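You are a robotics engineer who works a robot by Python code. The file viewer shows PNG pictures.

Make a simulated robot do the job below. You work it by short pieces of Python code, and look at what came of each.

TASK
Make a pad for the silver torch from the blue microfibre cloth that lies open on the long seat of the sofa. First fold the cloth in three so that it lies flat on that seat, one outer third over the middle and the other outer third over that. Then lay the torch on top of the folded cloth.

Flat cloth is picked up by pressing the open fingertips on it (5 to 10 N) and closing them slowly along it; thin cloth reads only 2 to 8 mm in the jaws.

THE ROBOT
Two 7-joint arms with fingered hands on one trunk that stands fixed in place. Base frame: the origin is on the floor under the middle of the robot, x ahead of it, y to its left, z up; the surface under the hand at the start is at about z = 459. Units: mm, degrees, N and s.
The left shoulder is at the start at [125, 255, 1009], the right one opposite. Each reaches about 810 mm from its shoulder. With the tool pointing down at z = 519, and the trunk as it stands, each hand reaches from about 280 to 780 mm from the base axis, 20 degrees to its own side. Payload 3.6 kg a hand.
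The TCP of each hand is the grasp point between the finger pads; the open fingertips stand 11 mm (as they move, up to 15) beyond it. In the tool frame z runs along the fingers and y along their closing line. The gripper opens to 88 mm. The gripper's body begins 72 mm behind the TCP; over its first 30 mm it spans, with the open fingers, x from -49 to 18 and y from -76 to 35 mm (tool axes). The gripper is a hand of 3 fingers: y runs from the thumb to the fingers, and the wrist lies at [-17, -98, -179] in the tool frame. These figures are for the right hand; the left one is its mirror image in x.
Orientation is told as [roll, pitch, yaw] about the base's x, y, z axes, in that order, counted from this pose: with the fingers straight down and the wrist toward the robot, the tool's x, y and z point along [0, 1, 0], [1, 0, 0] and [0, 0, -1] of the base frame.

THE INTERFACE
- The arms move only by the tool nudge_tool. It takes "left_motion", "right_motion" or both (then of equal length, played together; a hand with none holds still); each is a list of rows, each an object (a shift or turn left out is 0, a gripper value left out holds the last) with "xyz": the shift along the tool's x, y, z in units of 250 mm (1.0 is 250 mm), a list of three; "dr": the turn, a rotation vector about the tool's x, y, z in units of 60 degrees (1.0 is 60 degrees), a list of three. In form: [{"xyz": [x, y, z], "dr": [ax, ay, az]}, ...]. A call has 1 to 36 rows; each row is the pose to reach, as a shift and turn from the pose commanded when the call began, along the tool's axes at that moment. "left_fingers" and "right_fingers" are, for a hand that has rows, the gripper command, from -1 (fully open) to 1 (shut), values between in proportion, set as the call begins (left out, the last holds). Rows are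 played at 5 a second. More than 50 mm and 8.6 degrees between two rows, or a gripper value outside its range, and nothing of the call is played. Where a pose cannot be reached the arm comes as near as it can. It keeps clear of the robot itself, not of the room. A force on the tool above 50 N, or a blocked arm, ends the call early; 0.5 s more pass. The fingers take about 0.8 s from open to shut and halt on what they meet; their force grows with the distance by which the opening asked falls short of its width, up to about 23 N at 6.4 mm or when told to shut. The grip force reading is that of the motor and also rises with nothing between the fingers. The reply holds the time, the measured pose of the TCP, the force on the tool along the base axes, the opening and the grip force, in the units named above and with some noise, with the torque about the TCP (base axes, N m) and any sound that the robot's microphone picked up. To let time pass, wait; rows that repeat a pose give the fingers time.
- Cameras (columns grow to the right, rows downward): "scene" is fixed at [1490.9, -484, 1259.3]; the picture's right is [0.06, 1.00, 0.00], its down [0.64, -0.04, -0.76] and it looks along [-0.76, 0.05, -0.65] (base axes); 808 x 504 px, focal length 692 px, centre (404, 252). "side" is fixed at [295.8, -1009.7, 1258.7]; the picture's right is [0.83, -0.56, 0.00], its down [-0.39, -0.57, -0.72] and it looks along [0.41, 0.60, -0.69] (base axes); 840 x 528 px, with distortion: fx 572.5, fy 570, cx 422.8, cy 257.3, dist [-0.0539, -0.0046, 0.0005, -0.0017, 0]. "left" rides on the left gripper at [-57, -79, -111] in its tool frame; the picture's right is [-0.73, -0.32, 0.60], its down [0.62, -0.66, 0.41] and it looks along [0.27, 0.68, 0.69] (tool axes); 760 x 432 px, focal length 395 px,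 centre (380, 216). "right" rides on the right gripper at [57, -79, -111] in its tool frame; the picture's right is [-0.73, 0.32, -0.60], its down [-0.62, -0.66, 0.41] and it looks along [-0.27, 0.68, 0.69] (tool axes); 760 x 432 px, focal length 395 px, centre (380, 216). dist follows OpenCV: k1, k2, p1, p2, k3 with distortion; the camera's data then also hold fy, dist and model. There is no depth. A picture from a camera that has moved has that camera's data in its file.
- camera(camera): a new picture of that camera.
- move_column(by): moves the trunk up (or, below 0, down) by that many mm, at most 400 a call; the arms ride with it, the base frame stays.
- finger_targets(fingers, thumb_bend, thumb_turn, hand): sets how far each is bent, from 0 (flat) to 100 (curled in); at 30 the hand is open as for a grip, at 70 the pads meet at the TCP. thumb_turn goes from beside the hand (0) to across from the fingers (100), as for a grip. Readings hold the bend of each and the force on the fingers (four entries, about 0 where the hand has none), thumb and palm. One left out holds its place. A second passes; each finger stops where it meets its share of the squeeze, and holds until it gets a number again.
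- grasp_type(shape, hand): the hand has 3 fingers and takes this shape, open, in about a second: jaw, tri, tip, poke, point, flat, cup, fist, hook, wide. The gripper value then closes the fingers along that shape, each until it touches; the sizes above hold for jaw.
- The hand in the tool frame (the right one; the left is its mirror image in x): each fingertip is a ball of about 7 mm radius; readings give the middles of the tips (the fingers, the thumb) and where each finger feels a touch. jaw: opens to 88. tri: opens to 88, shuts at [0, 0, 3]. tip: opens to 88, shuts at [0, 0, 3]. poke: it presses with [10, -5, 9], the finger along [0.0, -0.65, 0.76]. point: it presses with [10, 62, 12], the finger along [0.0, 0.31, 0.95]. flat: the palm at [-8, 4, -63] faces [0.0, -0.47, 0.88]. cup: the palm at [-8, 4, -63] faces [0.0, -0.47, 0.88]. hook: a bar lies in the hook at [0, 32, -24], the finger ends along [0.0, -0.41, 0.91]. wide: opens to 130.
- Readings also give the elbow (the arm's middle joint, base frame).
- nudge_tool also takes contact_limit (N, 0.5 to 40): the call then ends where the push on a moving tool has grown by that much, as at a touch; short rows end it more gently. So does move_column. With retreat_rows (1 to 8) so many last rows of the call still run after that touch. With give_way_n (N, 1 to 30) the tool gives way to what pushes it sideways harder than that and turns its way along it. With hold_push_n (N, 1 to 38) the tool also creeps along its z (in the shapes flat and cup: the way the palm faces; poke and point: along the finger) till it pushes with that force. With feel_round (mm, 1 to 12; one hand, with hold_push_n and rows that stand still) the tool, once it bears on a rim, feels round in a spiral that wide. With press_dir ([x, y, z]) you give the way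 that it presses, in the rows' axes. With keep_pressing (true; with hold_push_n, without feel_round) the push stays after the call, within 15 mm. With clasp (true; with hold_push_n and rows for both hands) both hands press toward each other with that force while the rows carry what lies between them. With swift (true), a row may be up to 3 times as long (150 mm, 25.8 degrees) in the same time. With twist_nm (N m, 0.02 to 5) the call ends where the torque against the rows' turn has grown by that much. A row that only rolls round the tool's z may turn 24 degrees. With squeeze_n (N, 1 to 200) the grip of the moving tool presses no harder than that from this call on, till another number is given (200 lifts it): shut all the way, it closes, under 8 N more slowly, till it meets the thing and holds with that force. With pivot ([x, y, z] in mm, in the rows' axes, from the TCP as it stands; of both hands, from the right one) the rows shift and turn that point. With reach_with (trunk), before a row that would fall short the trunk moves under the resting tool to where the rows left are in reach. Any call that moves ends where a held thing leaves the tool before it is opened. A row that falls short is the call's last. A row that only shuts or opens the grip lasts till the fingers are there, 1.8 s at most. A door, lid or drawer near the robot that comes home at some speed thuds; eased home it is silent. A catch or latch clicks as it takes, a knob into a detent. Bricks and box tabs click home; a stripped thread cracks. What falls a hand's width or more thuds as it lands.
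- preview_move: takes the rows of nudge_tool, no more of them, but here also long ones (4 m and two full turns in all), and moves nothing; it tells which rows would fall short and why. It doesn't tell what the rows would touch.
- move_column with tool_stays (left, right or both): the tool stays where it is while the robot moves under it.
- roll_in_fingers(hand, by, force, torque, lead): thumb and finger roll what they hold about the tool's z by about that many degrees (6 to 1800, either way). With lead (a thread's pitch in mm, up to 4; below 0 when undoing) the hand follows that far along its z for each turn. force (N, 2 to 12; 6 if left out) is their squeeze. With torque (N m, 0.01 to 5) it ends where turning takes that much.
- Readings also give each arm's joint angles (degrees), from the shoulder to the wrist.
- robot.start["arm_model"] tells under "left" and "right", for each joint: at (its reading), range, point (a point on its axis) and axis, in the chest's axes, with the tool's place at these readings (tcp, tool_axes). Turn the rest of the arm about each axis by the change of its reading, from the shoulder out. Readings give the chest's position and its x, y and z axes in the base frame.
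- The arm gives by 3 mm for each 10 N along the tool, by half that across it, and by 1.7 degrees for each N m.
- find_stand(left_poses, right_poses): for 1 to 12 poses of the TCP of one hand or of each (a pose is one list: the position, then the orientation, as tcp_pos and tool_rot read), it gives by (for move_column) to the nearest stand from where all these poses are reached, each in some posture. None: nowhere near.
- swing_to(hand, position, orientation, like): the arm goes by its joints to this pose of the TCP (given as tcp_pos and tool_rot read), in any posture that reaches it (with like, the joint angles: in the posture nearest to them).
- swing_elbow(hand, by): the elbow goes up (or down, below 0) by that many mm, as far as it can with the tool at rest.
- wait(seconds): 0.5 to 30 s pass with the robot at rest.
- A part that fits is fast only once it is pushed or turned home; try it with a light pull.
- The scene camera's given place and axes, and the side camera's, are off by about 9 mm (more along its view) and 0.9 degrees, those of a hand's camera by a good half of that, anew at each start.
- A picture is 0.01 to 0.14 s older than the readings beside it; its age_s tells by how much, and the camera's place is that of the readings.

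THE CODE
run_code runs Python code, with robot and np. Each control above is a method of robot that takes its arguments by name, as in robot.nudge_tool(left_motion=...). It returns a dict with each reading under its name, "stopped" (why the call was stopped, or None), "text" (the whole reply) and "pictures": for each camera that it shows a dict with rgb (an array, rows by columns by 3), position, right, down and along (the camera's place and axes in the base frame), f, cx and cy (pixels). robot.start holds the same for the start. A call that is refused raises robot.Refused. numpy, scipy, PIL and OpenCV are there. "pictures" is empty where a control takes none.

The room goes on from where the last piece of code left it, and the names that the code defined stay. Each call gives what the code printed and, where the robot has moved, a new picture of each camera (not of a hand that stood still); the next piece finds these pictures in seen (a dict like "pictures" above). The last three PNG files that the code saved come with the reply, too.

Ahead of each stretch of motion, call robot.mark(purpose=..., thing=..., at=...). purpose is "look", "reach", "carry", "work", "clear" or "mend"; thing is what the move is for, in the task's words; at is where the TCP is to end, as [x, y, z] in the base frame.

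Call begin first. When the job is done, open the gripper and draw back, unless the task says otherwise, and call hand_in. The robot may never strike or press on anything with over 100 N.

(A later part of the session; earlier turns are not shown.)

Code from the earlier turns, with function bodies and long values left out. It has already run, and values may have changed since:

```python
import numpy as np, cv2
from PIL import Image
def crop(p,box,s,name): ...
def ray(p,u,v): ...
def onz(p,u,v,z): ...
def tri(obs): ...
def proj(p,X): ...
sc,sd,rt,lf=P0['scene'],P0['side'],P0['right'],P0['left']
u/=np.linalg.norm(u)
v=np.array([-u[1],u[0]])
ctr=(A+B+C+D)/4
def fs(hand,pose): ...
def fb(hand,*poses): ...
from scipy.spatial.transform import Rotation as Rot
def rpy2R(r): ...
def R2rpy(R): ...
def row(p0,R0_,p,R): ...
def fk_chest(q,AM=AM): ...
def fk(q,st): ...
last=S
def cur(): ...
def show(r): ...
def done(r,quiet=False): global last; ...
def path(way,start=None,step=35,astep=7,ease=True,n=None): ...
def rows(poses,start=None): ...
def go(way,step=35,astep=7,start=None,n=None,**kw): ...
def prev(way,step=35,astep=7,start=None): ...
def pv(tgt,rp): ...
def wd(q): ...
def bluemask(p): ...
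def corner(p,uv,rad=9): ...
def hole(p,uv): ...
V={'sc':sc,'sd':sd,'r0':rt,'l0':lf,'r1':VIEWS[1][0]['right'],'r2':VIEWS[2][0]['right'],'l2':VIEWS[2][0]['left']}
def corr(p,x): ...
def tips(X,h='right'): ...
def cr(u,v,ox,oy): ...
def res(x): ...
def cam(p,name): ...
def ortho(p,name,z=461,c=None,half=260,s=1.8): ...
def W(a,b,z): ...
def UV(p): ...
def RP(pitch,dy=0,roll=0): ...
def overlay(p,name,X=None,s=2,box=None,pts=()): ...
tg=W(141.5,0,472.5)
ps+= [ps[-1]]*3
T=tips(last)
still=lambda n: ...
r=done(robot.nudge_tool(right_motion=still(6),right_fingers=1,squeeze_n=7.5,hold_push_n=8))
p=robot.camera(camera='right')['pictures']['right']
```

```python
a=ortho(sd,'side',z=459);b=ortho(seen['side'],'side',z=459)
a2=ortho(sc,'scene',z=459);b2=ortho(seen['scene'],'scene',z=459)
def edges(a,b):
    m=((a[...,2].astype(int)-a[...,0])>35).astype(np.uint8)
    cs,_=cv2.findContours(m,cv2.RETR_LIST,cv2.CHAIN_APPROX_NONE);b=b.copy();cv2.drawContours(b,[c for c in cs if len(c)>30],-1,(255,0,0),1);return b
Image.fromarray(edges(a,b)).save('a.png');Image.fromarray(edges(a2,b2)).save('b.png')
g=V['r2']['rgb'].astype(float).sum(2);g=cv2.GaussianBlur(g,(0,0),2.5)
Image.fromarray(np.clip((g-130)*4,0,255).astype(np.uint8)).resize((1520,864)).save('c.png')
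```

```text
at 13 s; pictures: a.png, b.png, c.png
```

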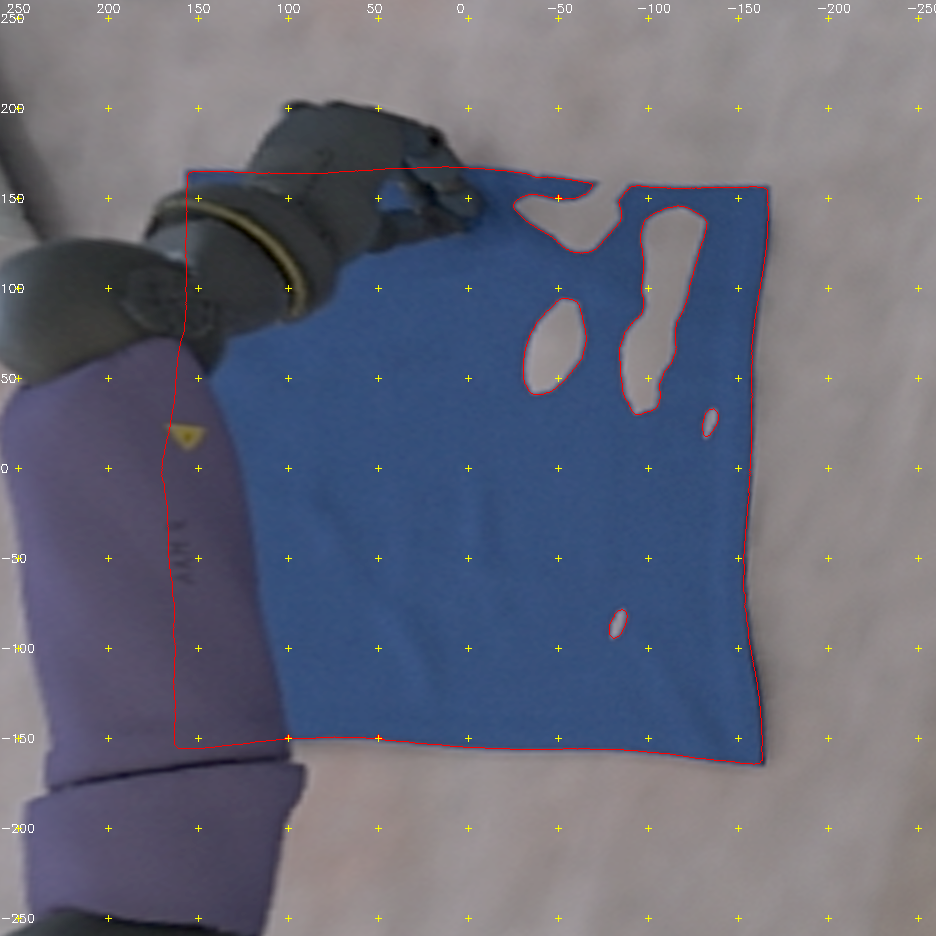

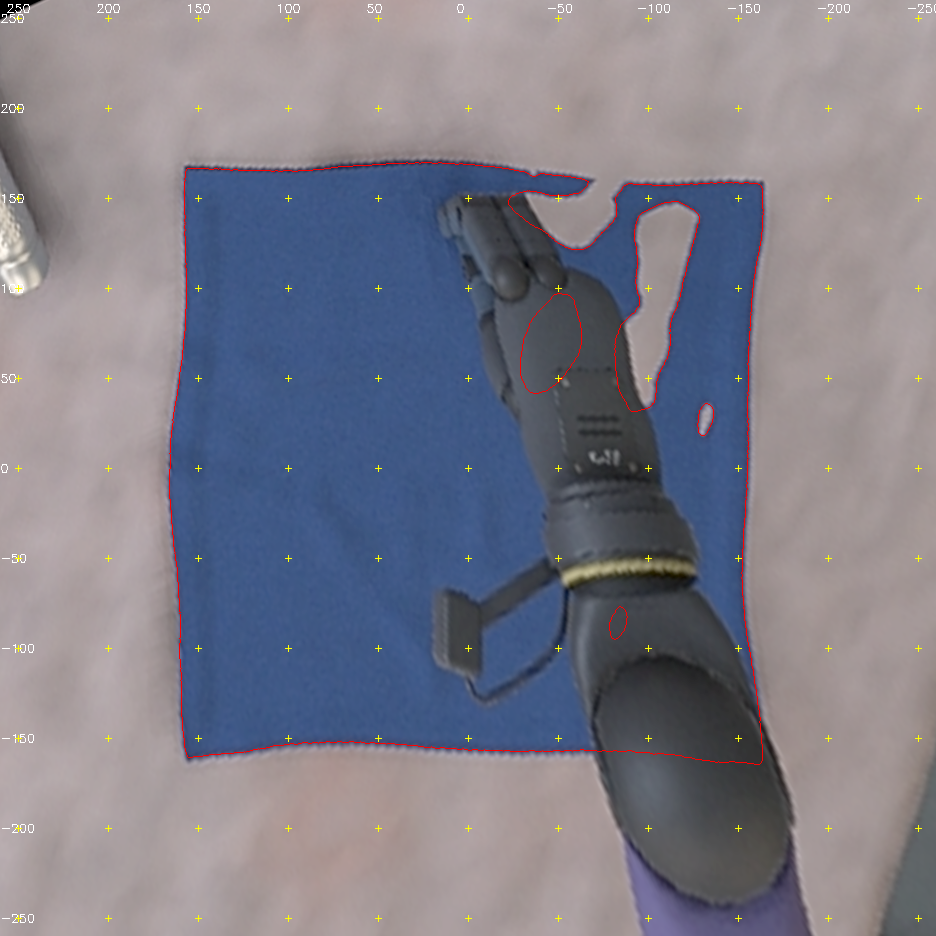

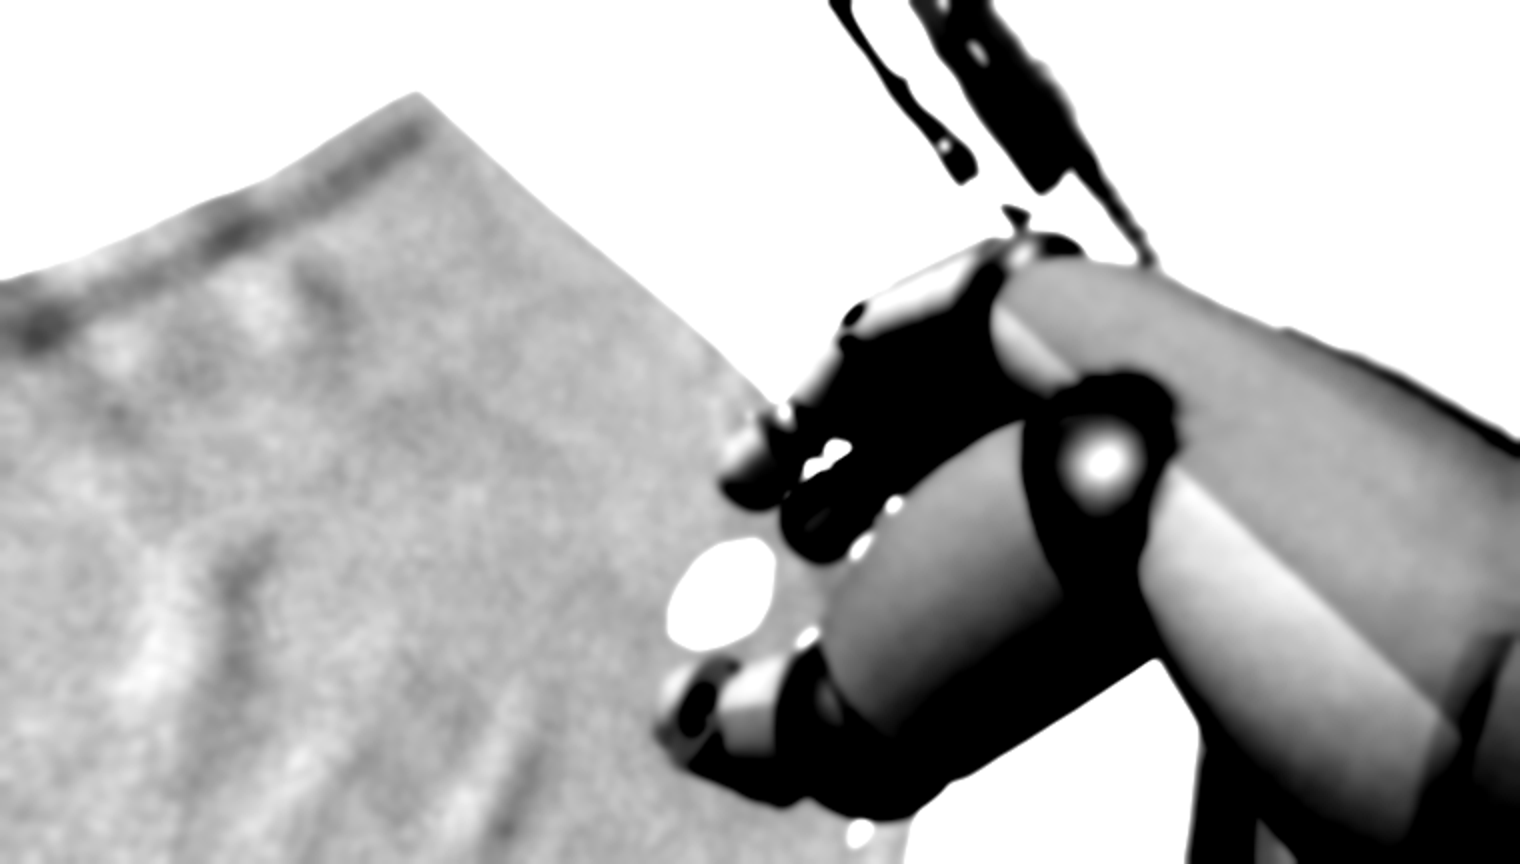

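```python
r=go([(W(136,0,488),RP(-0.5))],n=3)
print(UV(tips(last)),r.get('right_touch'))
p=robot.camera(camera='right')['pictures']['right']
overlay(p,'right',s=3,box=(200,130,520,432)).save('a.png')
```

```text
t 14.4 stop None pos [809.9, -499.2, 487.4] rot [-0.1, -0.4, -28.4] F [0.2, 0.1, 1.0] M [-0.01, 0.02, 0.02] w 0.2 gf 7.1
   bend [72.0, 70.0, 100.0] ff [0.1, 0.1, 0.0, 0.0, 0.0, 0.1] tips [[10.4, 1.7, 3.1], [-9.4, 2.5, 3.4], [-0.4, -5.2, 2.3]] q [77.1, 26.1, -8.9, 42.9, 12.5, -56.2, 18.5]
[[136.8  10.7 484.3]
 [137.7  -9.1 484. ]
 [129.9  -0.1 485.1]] None
at 14 s; pictures: scene, right, side, a.png
```

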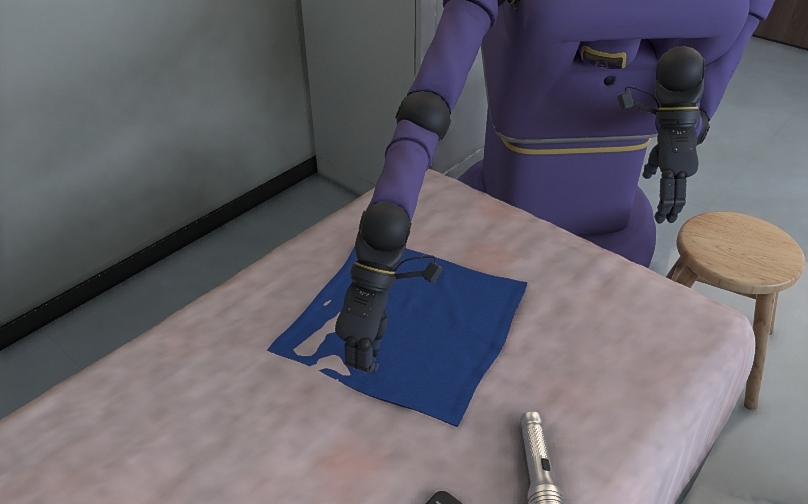

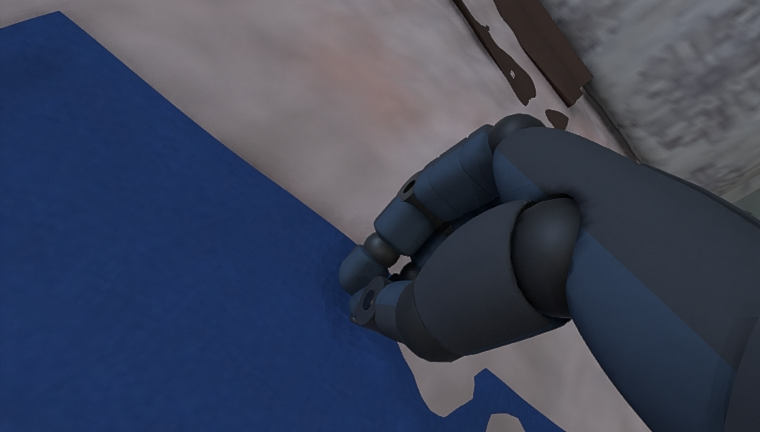

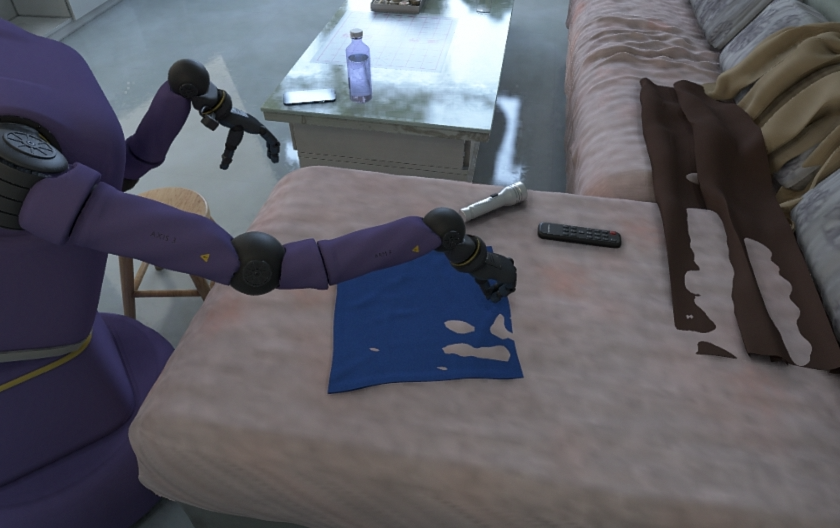

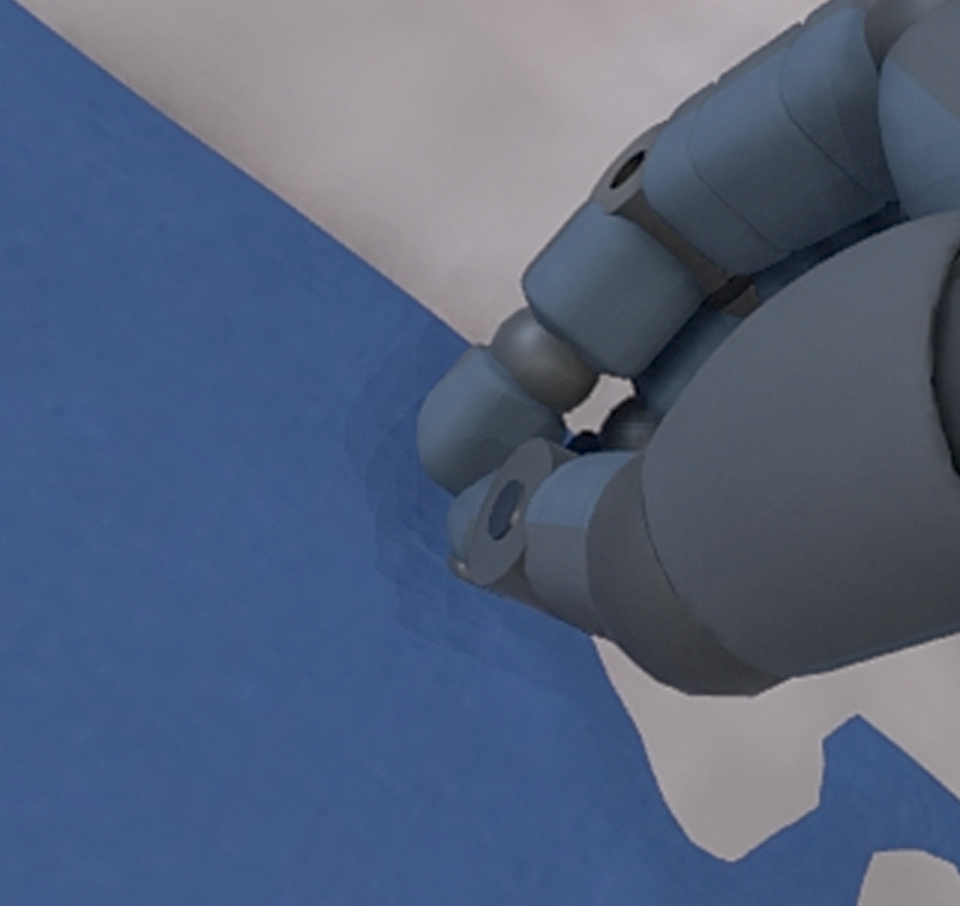

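```python
robot.mark(purpose='mend',thing='pinch the far edge of the cloth anew',at=list(W(131,0,472)))
prev([(W(131,0,480),RP(2)),(W(131,0,466),RP(2))])
r=go([(W(131,0,480),RP(2))],n=3,right_fingers=0.1)
ps=path([(W(131,0,474),RP(2))],n=2);ps+=[ps[-1]]*5
r=done(robot.nudge_tool(right_motion=rows(ps),hold_push_n=8))
print(UV(tips(last)),r.get('right_touch'))
pA=robot.camera(camera='right')['pictures']['right']
overlay(pA,'right',s=3,box=(200,130,520,432)).save('a.png')
```

```text
every row is in reach
right fingertips at the last pose, as now bent (base frame): [[812.0, -490.0, 461.0], [802.0, -508.0, 461.0], [801.0, -496.0, 463.0]]
t 15.4 stop None pos [806.1, -498.6, 479.3] rot [0.2, 1.6, -28.3] F [-0.4, 1.2, -0.2] M [-0.01, 0.02, 0.01] w 37.6 gf 0.1
   bend [52.0, 56.0, 100.0] ff [0.1, 0.0, 0.0, 0.0, 0.0, 0.1] tips [[10.0, 26.6, 3.0], [-10.2, 26.9, 2.5], [0.3, -27.8, 2.1]] q [78.3, 25.7, -8.8, 39.6, 13.5, -56.1, 17.2]
t 17.3 stop None pos [808.2, -498.4, 472.4] rot [-0.1, 1.5, -28.9] F [-3.8, 1.2, 10.3] M [-0.21, -0.16, -0.09] w 37.7 gf 0.1
   bend [53.0, 52.0, 100.0] ff [2.0, 7.9, 0.0, 0.0, 0.0, 0.0] tips [[9.8, 25.6, 3.9], [-9.8, 26.7, 3.9], [0.4, -27.6, 3.6]] q [79.6, 25.0, -9.2, 36.0, 12.5, -53.7, 17.5]
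[[158.8   9.8 467.8]
 [159.8  -9.8 467.8]
 [105.6   0.8 469.5]] [[5.8, 28.4, 12.0], [-8.7, 27.6, 11.7], None]
at 17 s; pictures: scene, right, side, a.png
```

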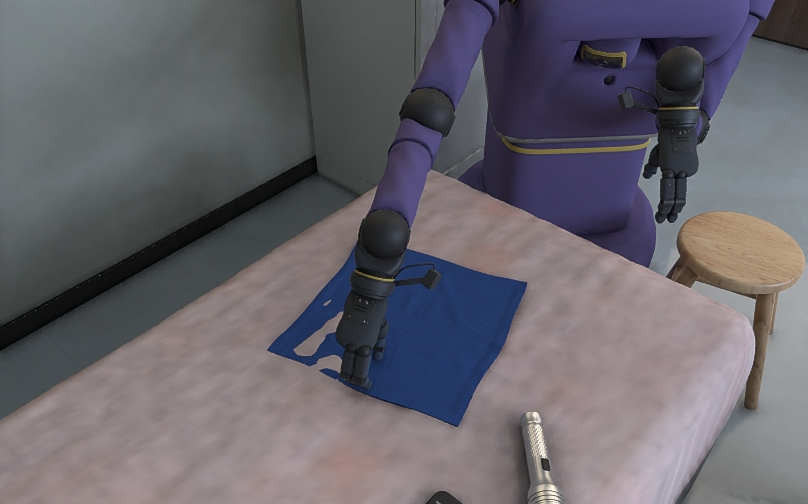

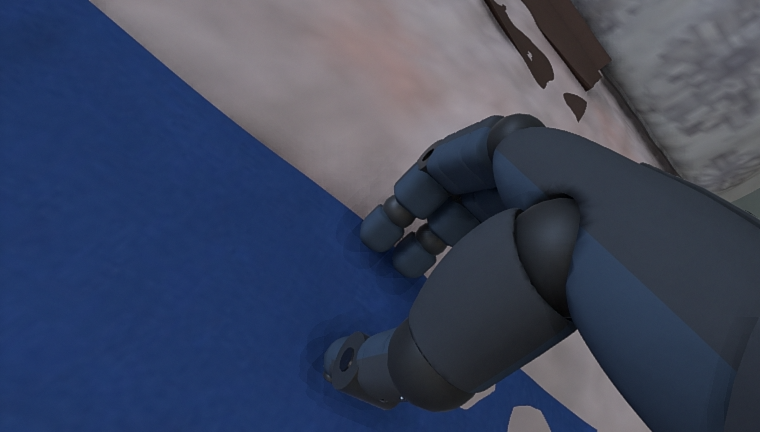

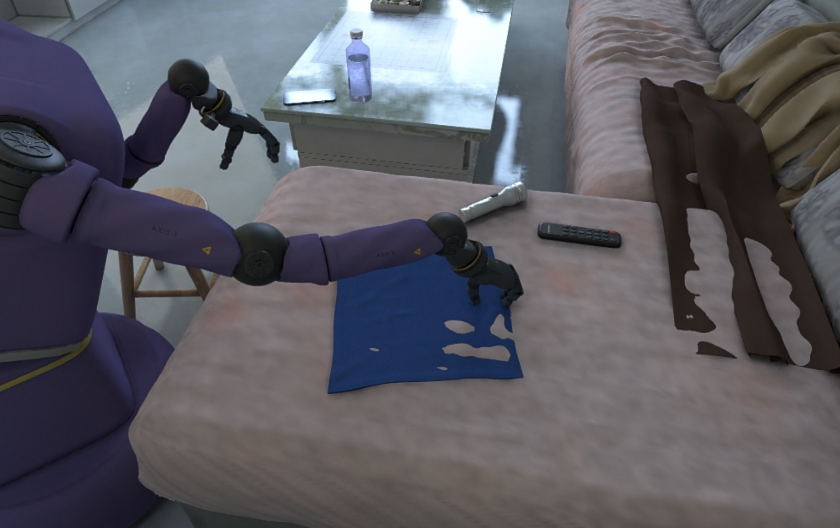

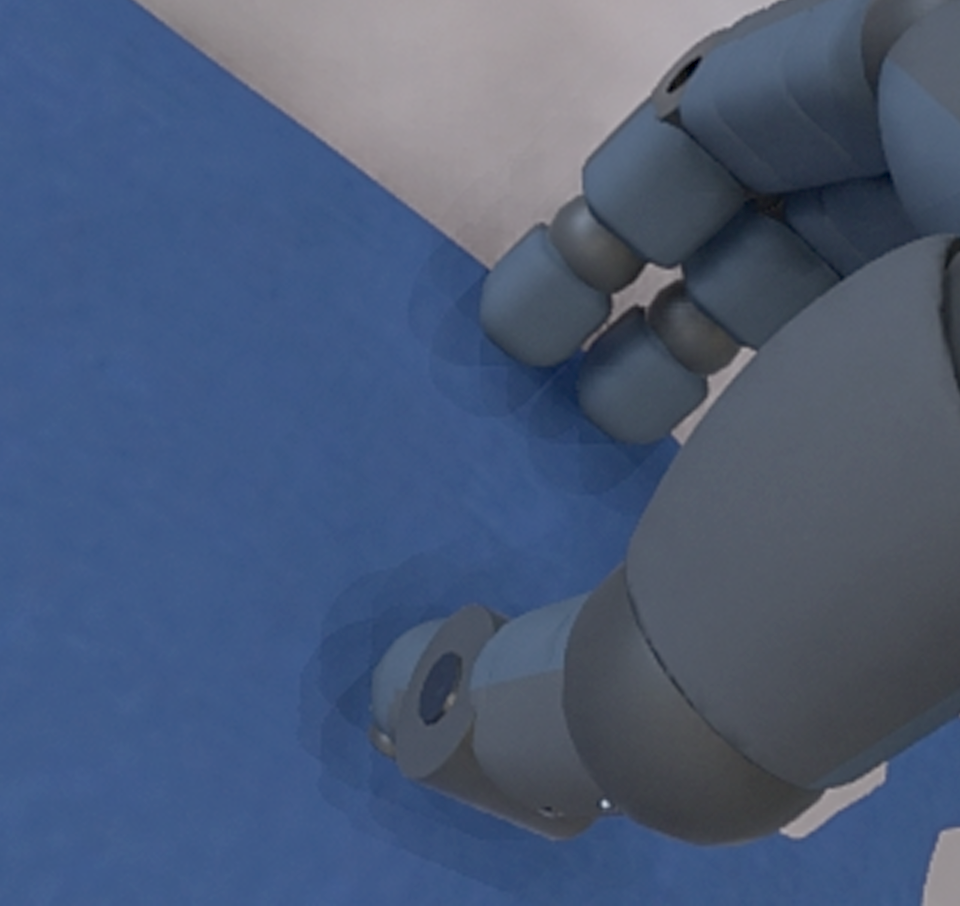

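```python
def rock(deg,n=3,dy=0):
    # small lean about the tool's x; + lowers the fingers' side
    p,R=cur();R2=Rot.from_rotvec(np.r_[v,0]*deg,degrees=True).as_matrix()@R
    out=[row(p,R,p+np.r_[u,0]*dy*(i+1)/n,Rot.from_rotvec(np.r_[v,0]*deg*(i+1)/n,degrees=True).as_matrix()@R) for i in range(n)]
    return out
r=done(robot.nudge_tool(right_motion=rock(-0.7,3),right_fingers=0.45,hold_push_n=8))
print(UV(tips(last)),r.get('right_touch'))
pB=robot.camera(camera='right')['pictures']['right']
overlay(pB,'right',s=3,box=(200,130,520,432)).save('a.png')
Image.fromarray(edges(a2,ortho(robot.camera(camera='scene')['pictures']['scene'],'scene',z=459))).save('b.png')
```

```text
t 18.4 stop None pos [808.2, -498.8, 471.8] rot [0.0, 1.0, -28.9] F [1.6, -1.4, 4.2] M [-0.03, -0.07, 0.02] w 23.8 gf 0.0
   bend [62.0, 61.0, 100.0] ff [3.2, 1.6, 0.0, 0.0, 0.0, 0.0] tips [[9.7, 17.5, 2.2], [-9.5, 16.9, 2.2], [0.1, -13.0, 0.7]] q [78.8, 25.1, -9.1, 37.2, 12.4, -53.7, 17.9]
[[151.    9.4 469.3]
 [150.2  -9.8 469.3]
 [120.4   0.  471.3]] [[8.6, 17.9, 11.0], [-8.9, 17.7, 10.8], None]
at 18 s; pictures: scene, right, side, a.png, b.png
```

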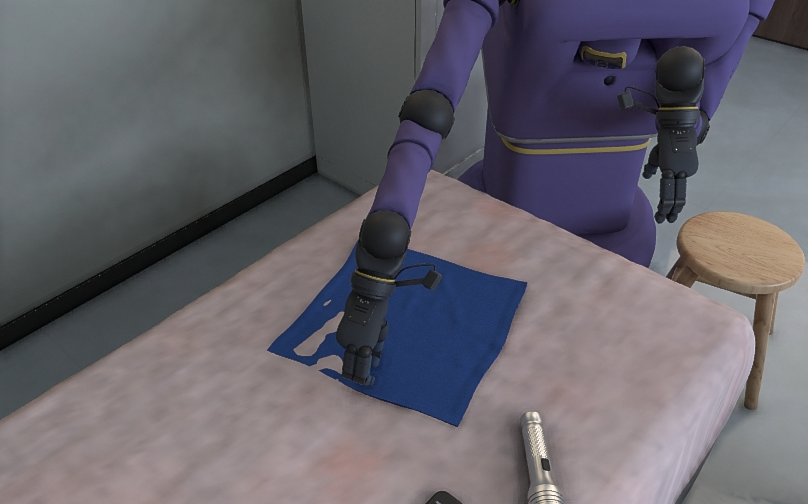

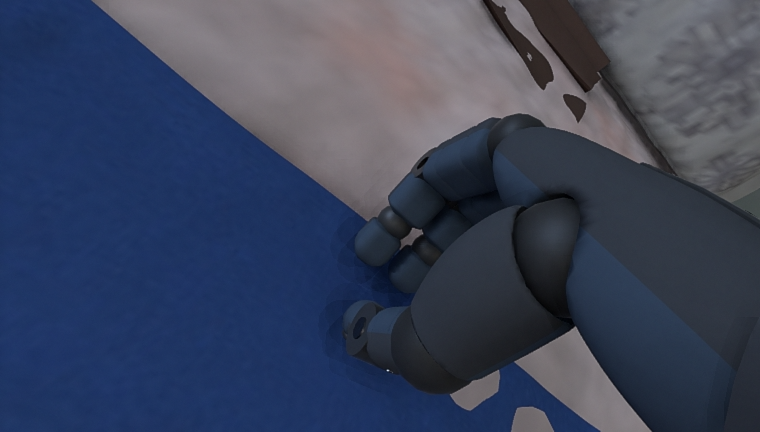

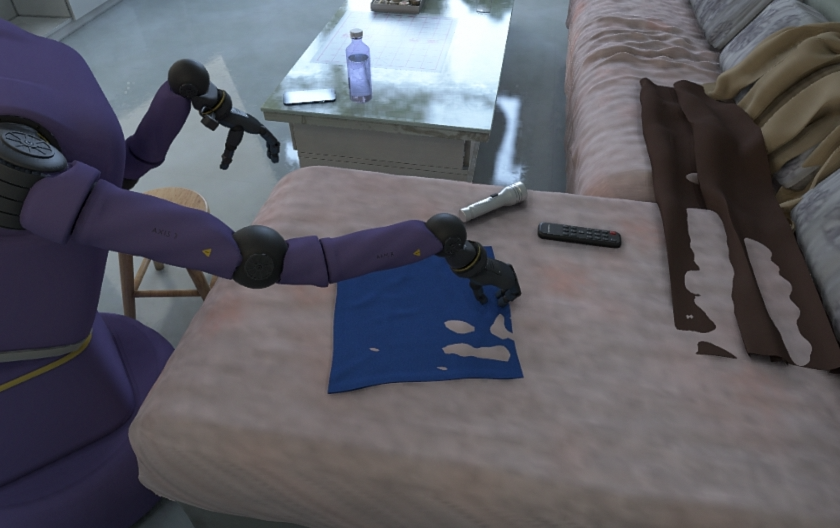

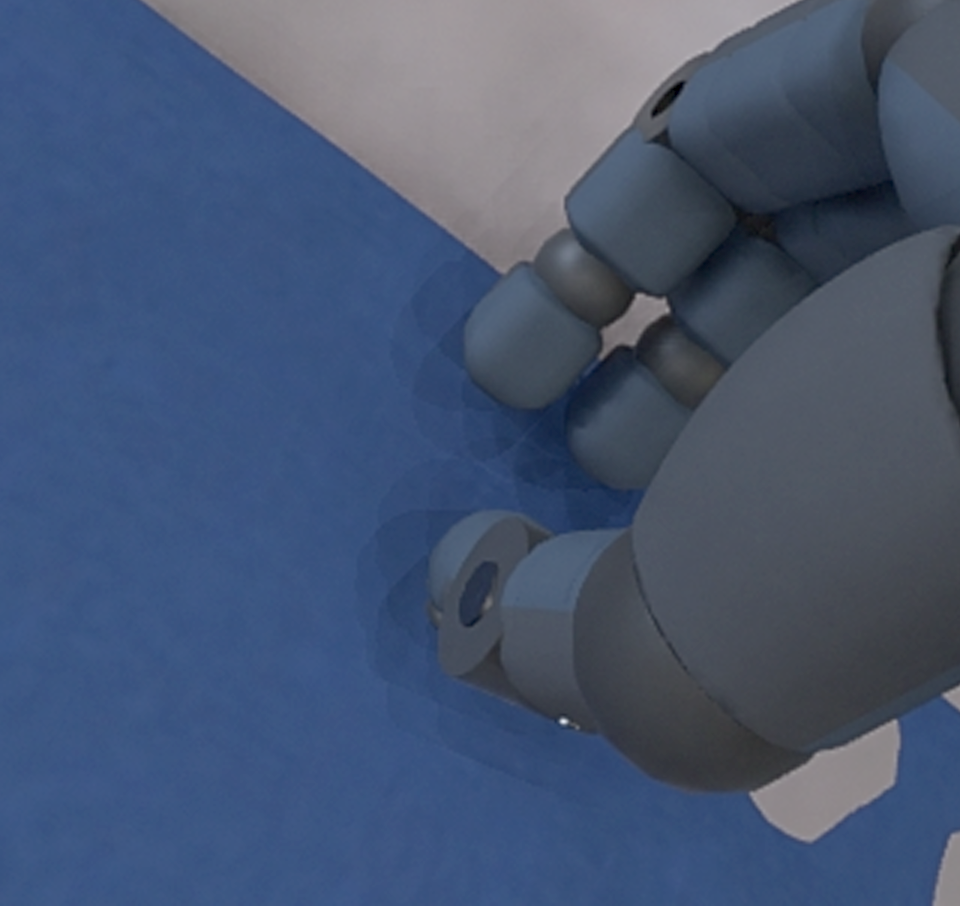

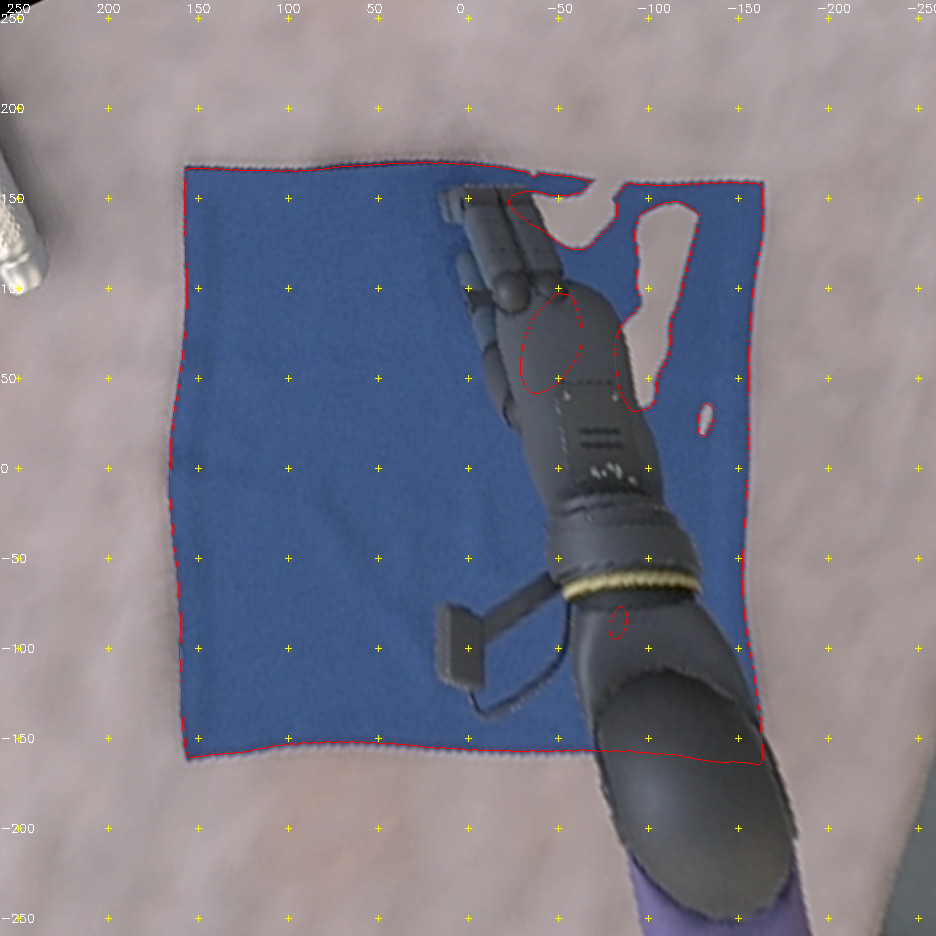

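```python
def ortho2(p,name,cu,cv_,z=460,half=70,s=6,gain=None):
    n=int(2*half*s);a=half-(np.arange(n)+.5)/s
    U,Wv=np.meshgrid(a+cu,a+cv_,indexing='ij')
    XY=ctr+U[...,None]*u+Wv[...,None]*v
    X=np.c_[XY.reshape(-1,2),np.full(n*n,z)];pc=cam(p,name)
    q=proj(pc,X).reshape(n,n,2).astype(np.float32)
    im=cv2.remap(p['rgb'],q[...,0],q[...,1],cv2.INTER_CUBIC)
    im=(255*(im/255.)**0.6).astype(np.uint8)
    for g in range(-300,301,20):
        for h in range(-300,301,20):
            cv2.drawMarker(im,(int((half-(h-cv_))*s),int((half-(g-cu))*s)),(255,255,0),cv2.MARKER_CROSS,7,1)
        cv2.putText(im,str(g),(int((half-(g-cv_))*s)-12,12),0,0.4,(255,255,255),1);cv2.putText(im,str(g),(0,int((half-(g-cu))*s)+4),0,0.4,(255,255,255),1)
    return im
i0=ortho2(V['r1'],'right',130,-20,half=90,s=5);i1=ortho2(pA,'right',130,-20,half=90,s=5);i2=ortho2(pB,'right',130,-20,half=90,s=5)
Image.fromarray(edges(i0,i1)).save('a.png');Image.fromarray(edges(i0,i2)).save('b.png')
overlay(seen['side'],'side',s=10,box=(460,265,540,335)).save('c.png')
print(last['text'])
```

```text
time: 18.4
left_tcp_pos: [565.9, -5.1, 594.6]
left_tool_rot: [0.0, 9.4, 0.0]
left_wrist_force: [0.3, -0.3, -0.5]
left_moment: [-0.02, 0.04, 0.01]
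left_gripper_width: 87.5
left_grip_force: 0.1
left_shape: jaw
left_bend: [30.0, 30.0, 97.0]
left_finger forces: [0.1, 0.0, 0.0, 0.0, 0.1, 0.1]
left_fingertips: [[-9.2, 51.3, 2.7], [10.0, 51.0, 3.0], [-0.3, -51.2, 1.5]]
left_joint angles: [49.1, -19.6, -34.6, 112.1, -22.5, -115.6, 24.1]
left_elbow: [325.7, 133.5, 586.1]
right_tcp_pos: [808.2, -498.8, 471.8]
right_tool_rot: [0.0, 1.0, -28.9]
right_wrist_force: [1.6, -1.4, 4.2]
right_moment: [-0.03, -0.07, 0.02]
right_gripper_width: 23.8
right_grip_force: 0.0
right_shape: jaw
right_bend: [62.0, 61.0, 100.0]
right_finger forces: [3.2, 1.6, 0.0, 0.0, 0.0, 0.0]
right_fingertips: [[9.7, 17.5, 2.2], [-9.5, 16.9, 2.2], [0.1, -13.0, 0.7]]
right_touch: [[8.6, 17.9, 11.0], [-8.9, 17.7, 10.8], -]
right_joint angles: [78.8, 25.1, -9.1, 37.2, 12.4, -53.7, 17.9]
right_elbow: [439.0, -382.8, 690.2]
right joints allow a turn about the tool's z of: [30.0, -20.0]
trunk travel left (down, up): [0.0, 757.0]
chest position: [187.7, -0.6, 857.3]
chest axes: [[0.8782, 0.0005, -0.4783], [-0.0001, 1.0, 0.001], [0.4783, -0.0008, 0.8782]]
at 18 s; pictures: a.png, b.png, c.png
```

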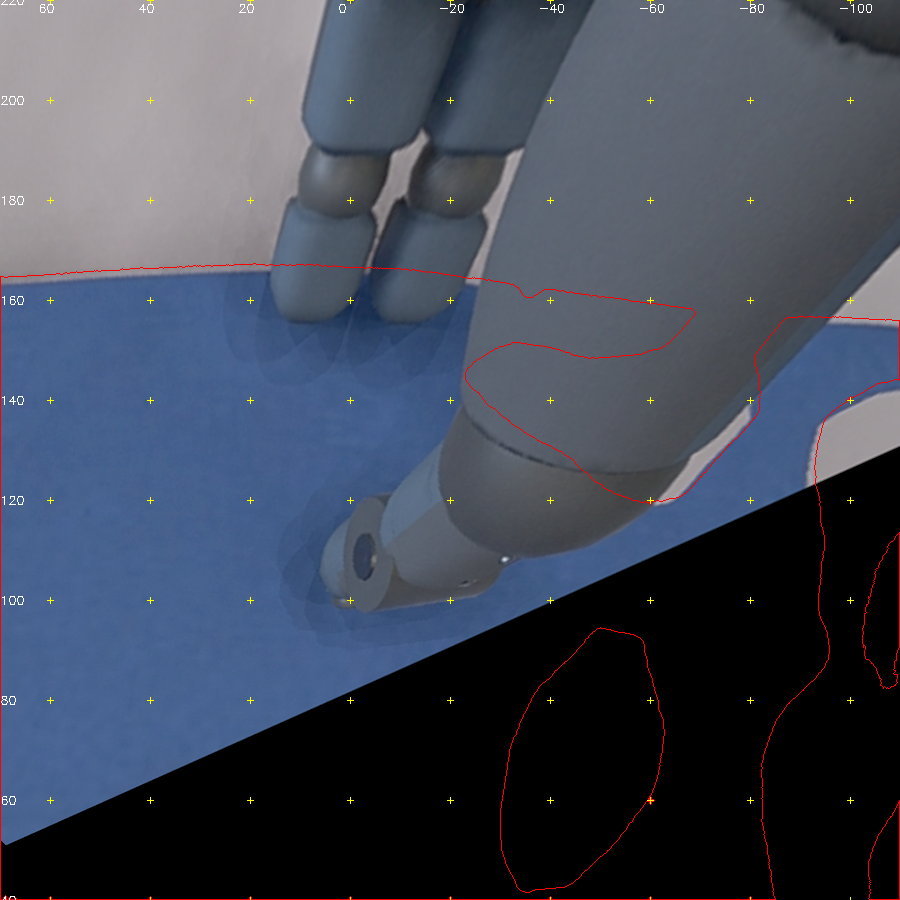

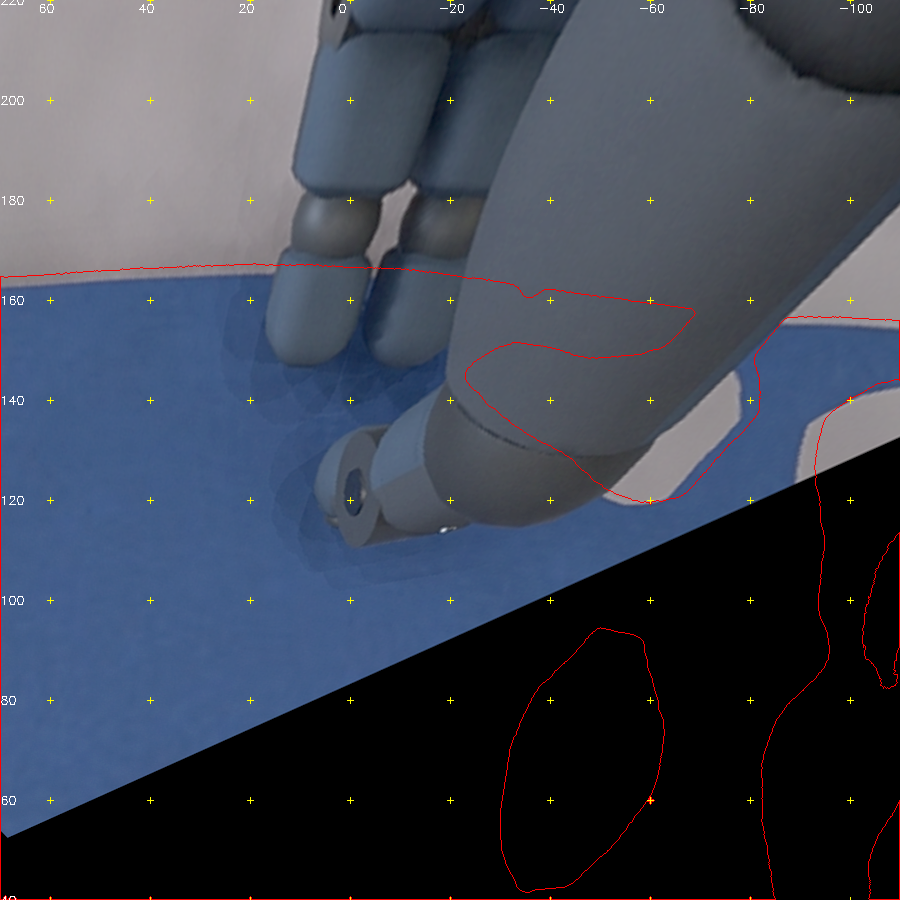

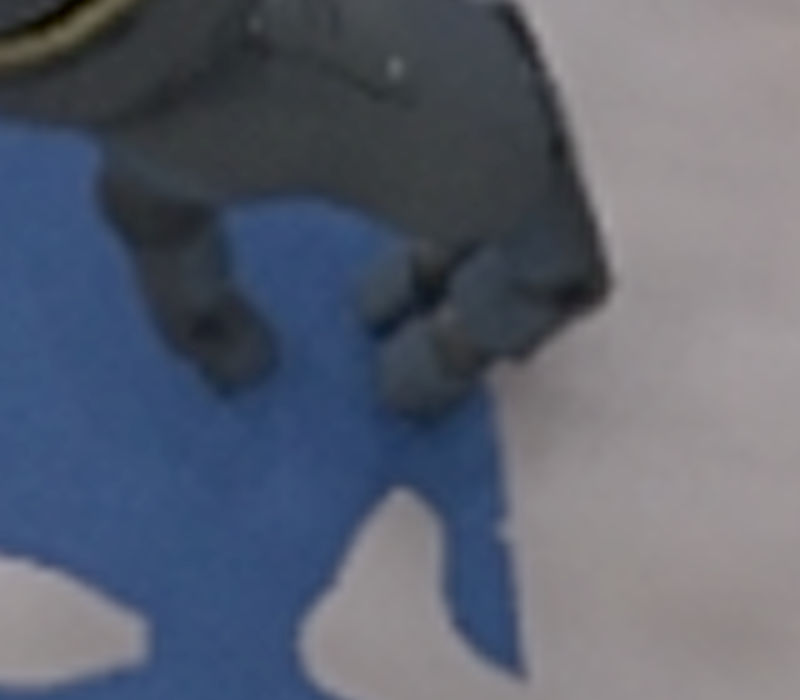

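```python
robot.mark(purpose='mend',thing='pinch the far edge of the cloth anew',at=list(W(141,0,472)))
r=go([(W(134,0,481),RP(0))],n=2)
r=go([(W(141,0,478),RP(-0.2))],n=3,right_fingers=-0.3)
ps=path([(W(141,0,473.5),RP(-0.2))],n=2);ps+=[ps[-1]]*4
r=done(robot.nudge_tool(right_motion=rows(ps),hold_push_n=9))
print(UV(tips(last)),r.get('right_touch'))
pA=robot.camera(camera='right')['pictures']['right']
Image.fromarray(edges(i0,ortho2(pA,'right',130,-20,half=90,s=5))).save('a.png')
```

```text
t 19.2 stop None pos [807.4, -496.5, 477.4] rot [0.3, 0.5, -28.5] F [0.9, 0.5, -0.2] M [-0.01, 0.04, -0.03] w 22.9 gf 0.1
   bend [58.0, 60.0, 100.0] ff [0.0, 0.1, 0.0, 0.0, 0.1, 0.0] tips [[9.0, 19.6, 4.4], [-10.0, 20.0, 3.7], [-0.1, -20.2, 3.2]] q [77.3, 25.6, -8.7, 40.7, 13.0, -55.1, 17.9]
t 20.2 stop None pos [815.4, -501.9, 478.0] rot [-0.3, -0.4, -28.4] F [0.3, 0.1, 0.3] M [-0.02, 0.0, -0.01] w 58.0 gf 0.1
   bend [44.0, 43.0, 99.0] ff [0.1, 0.1, 0.0, 0.0, 0.1, 0.1] tips [[9.8, 35.4, 4.3], [-10.5, 34.8, 3.9], [-0.4, -37.0, 3.4]] q [80.2, 25.1, -9.3, 35.4, 12.2, -51.8, 17.0]
t 21.9 stop None pos [817.4, -503.4, 473.4] rot [0.2, -0.4, -28.4] F [-2.6, 1.3, 7.8] M [-0.04, 0.03, -0.03] w 57.4 gf 0.1
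   bend [44.0, 44.0, 99.0] ff [0.0, 4.9, 0.1, 0.0, 4.0, 0.0] tips [[10.3, 34.6, 3.2], [-10.0, 35.5, 3.4], [-0.4, -37.0, 3.4]] q [81.9, 24.5, -9.2, 30.8, 12.5, -49.0, 15.9]
[[178.3  10.6 470.5]
 [179.3  -9.7 470.2]
 [106.7  -0.3 469.7]] [None, [-14.3, 38.8, 11.3], [4.0, -43.5, 11.5]]
at 22 s; pictures: scene, right, side, a.png
```

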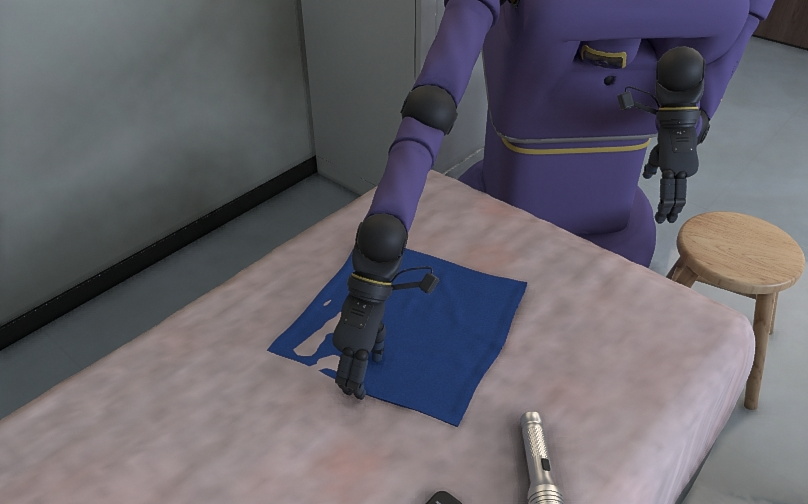

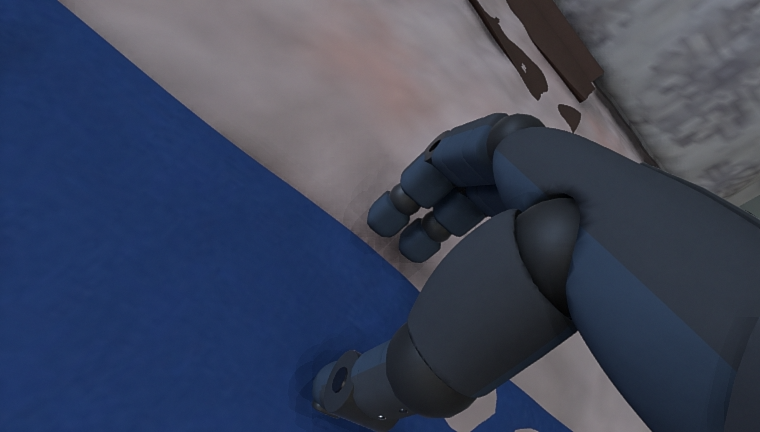

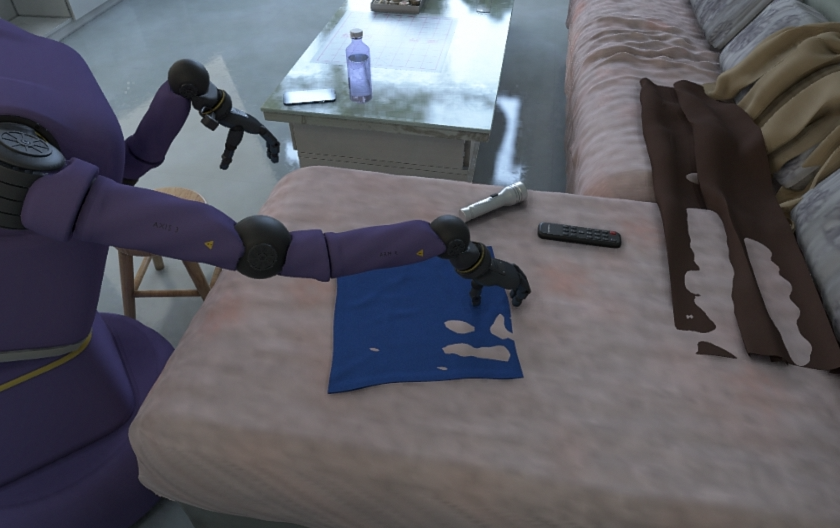

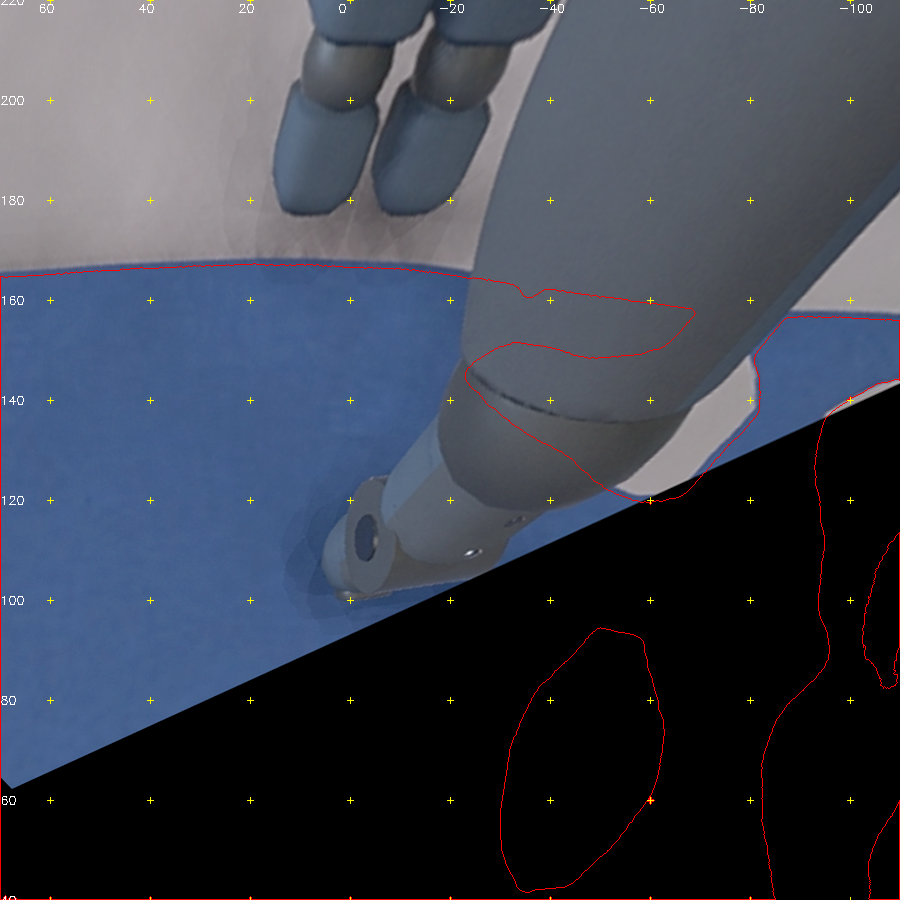

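```python
for g in [0.0,0.3]:
    r=done(robot.nudge_tool(right_motion=still(3),right_fingers=g,hold_push_n=9))
    print(UV(tips(last)),r.get('right_touch'))
pB=robot.camera(camera='right')['pictures']['right']
Image.fromarray(edges(i0,ortho2(pB,'right',130,-20,half=90,s=5))).save('a.png')
```

```text
t 23.0 stop None pos [817.3, -503.3, 473.8] rot [0.2, -0.3, -28.2] F [-2.4, 1.0, 10.3] M [0.11, 0.21, 0.06] w 45.4 gf 7.8
   bend [51.0, 48.0, 100.0] ff [0.1, 2.2, 0.1, 0.0, 7.6, 0.0] tips [[10.2, 28.3, 3.9], [-10.5, 28.3, 3.4], [0.4, -31.9, 2.9]] q [82.0, 24.5, -9.2, 30.7, 12.7, -49.0, 15.7]
[[171.9  10.6 470.1]
 [172.  -10.1 470.5]
 [111.7   0.5 470.7]] [None, [-12.8, 30.2, 11.9], [4.3, -36.5, 11.3]]
t 24.4 stop stopped in row 3 (right hand): the held thing left the tool; the commanded pose is now the measured one pos [816.2, -503.2, 472.2] rot [0.4, 0.3, -28.3] F [-0.4, -0.5, 2.6] M [-0.02, 0.03, 0.0] w 29.9 gf 0.0
   bend [56.0, 57.0, 100.0] ff [0.0, 0.6, 0.0, 0.0, 1.9, 0.1] tips [[10.3, 21.5, 2.7], [-9.4, 21.8, 3.4], [-0.6, -24.7, 3.3]] q [82.3, 24.5, -9.1, 30.7, 13.0, -49.7, 15.4]
[[164.   10.2 469.5]
 [164.4  -9.5 468.6]
 [117.9  -0.9 469. ]] [None, [-11.8, 23.9, 11.4], [3.9, -26.8, 12.5]]
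at 24 s; pictures: scene, right, side, a.png
```

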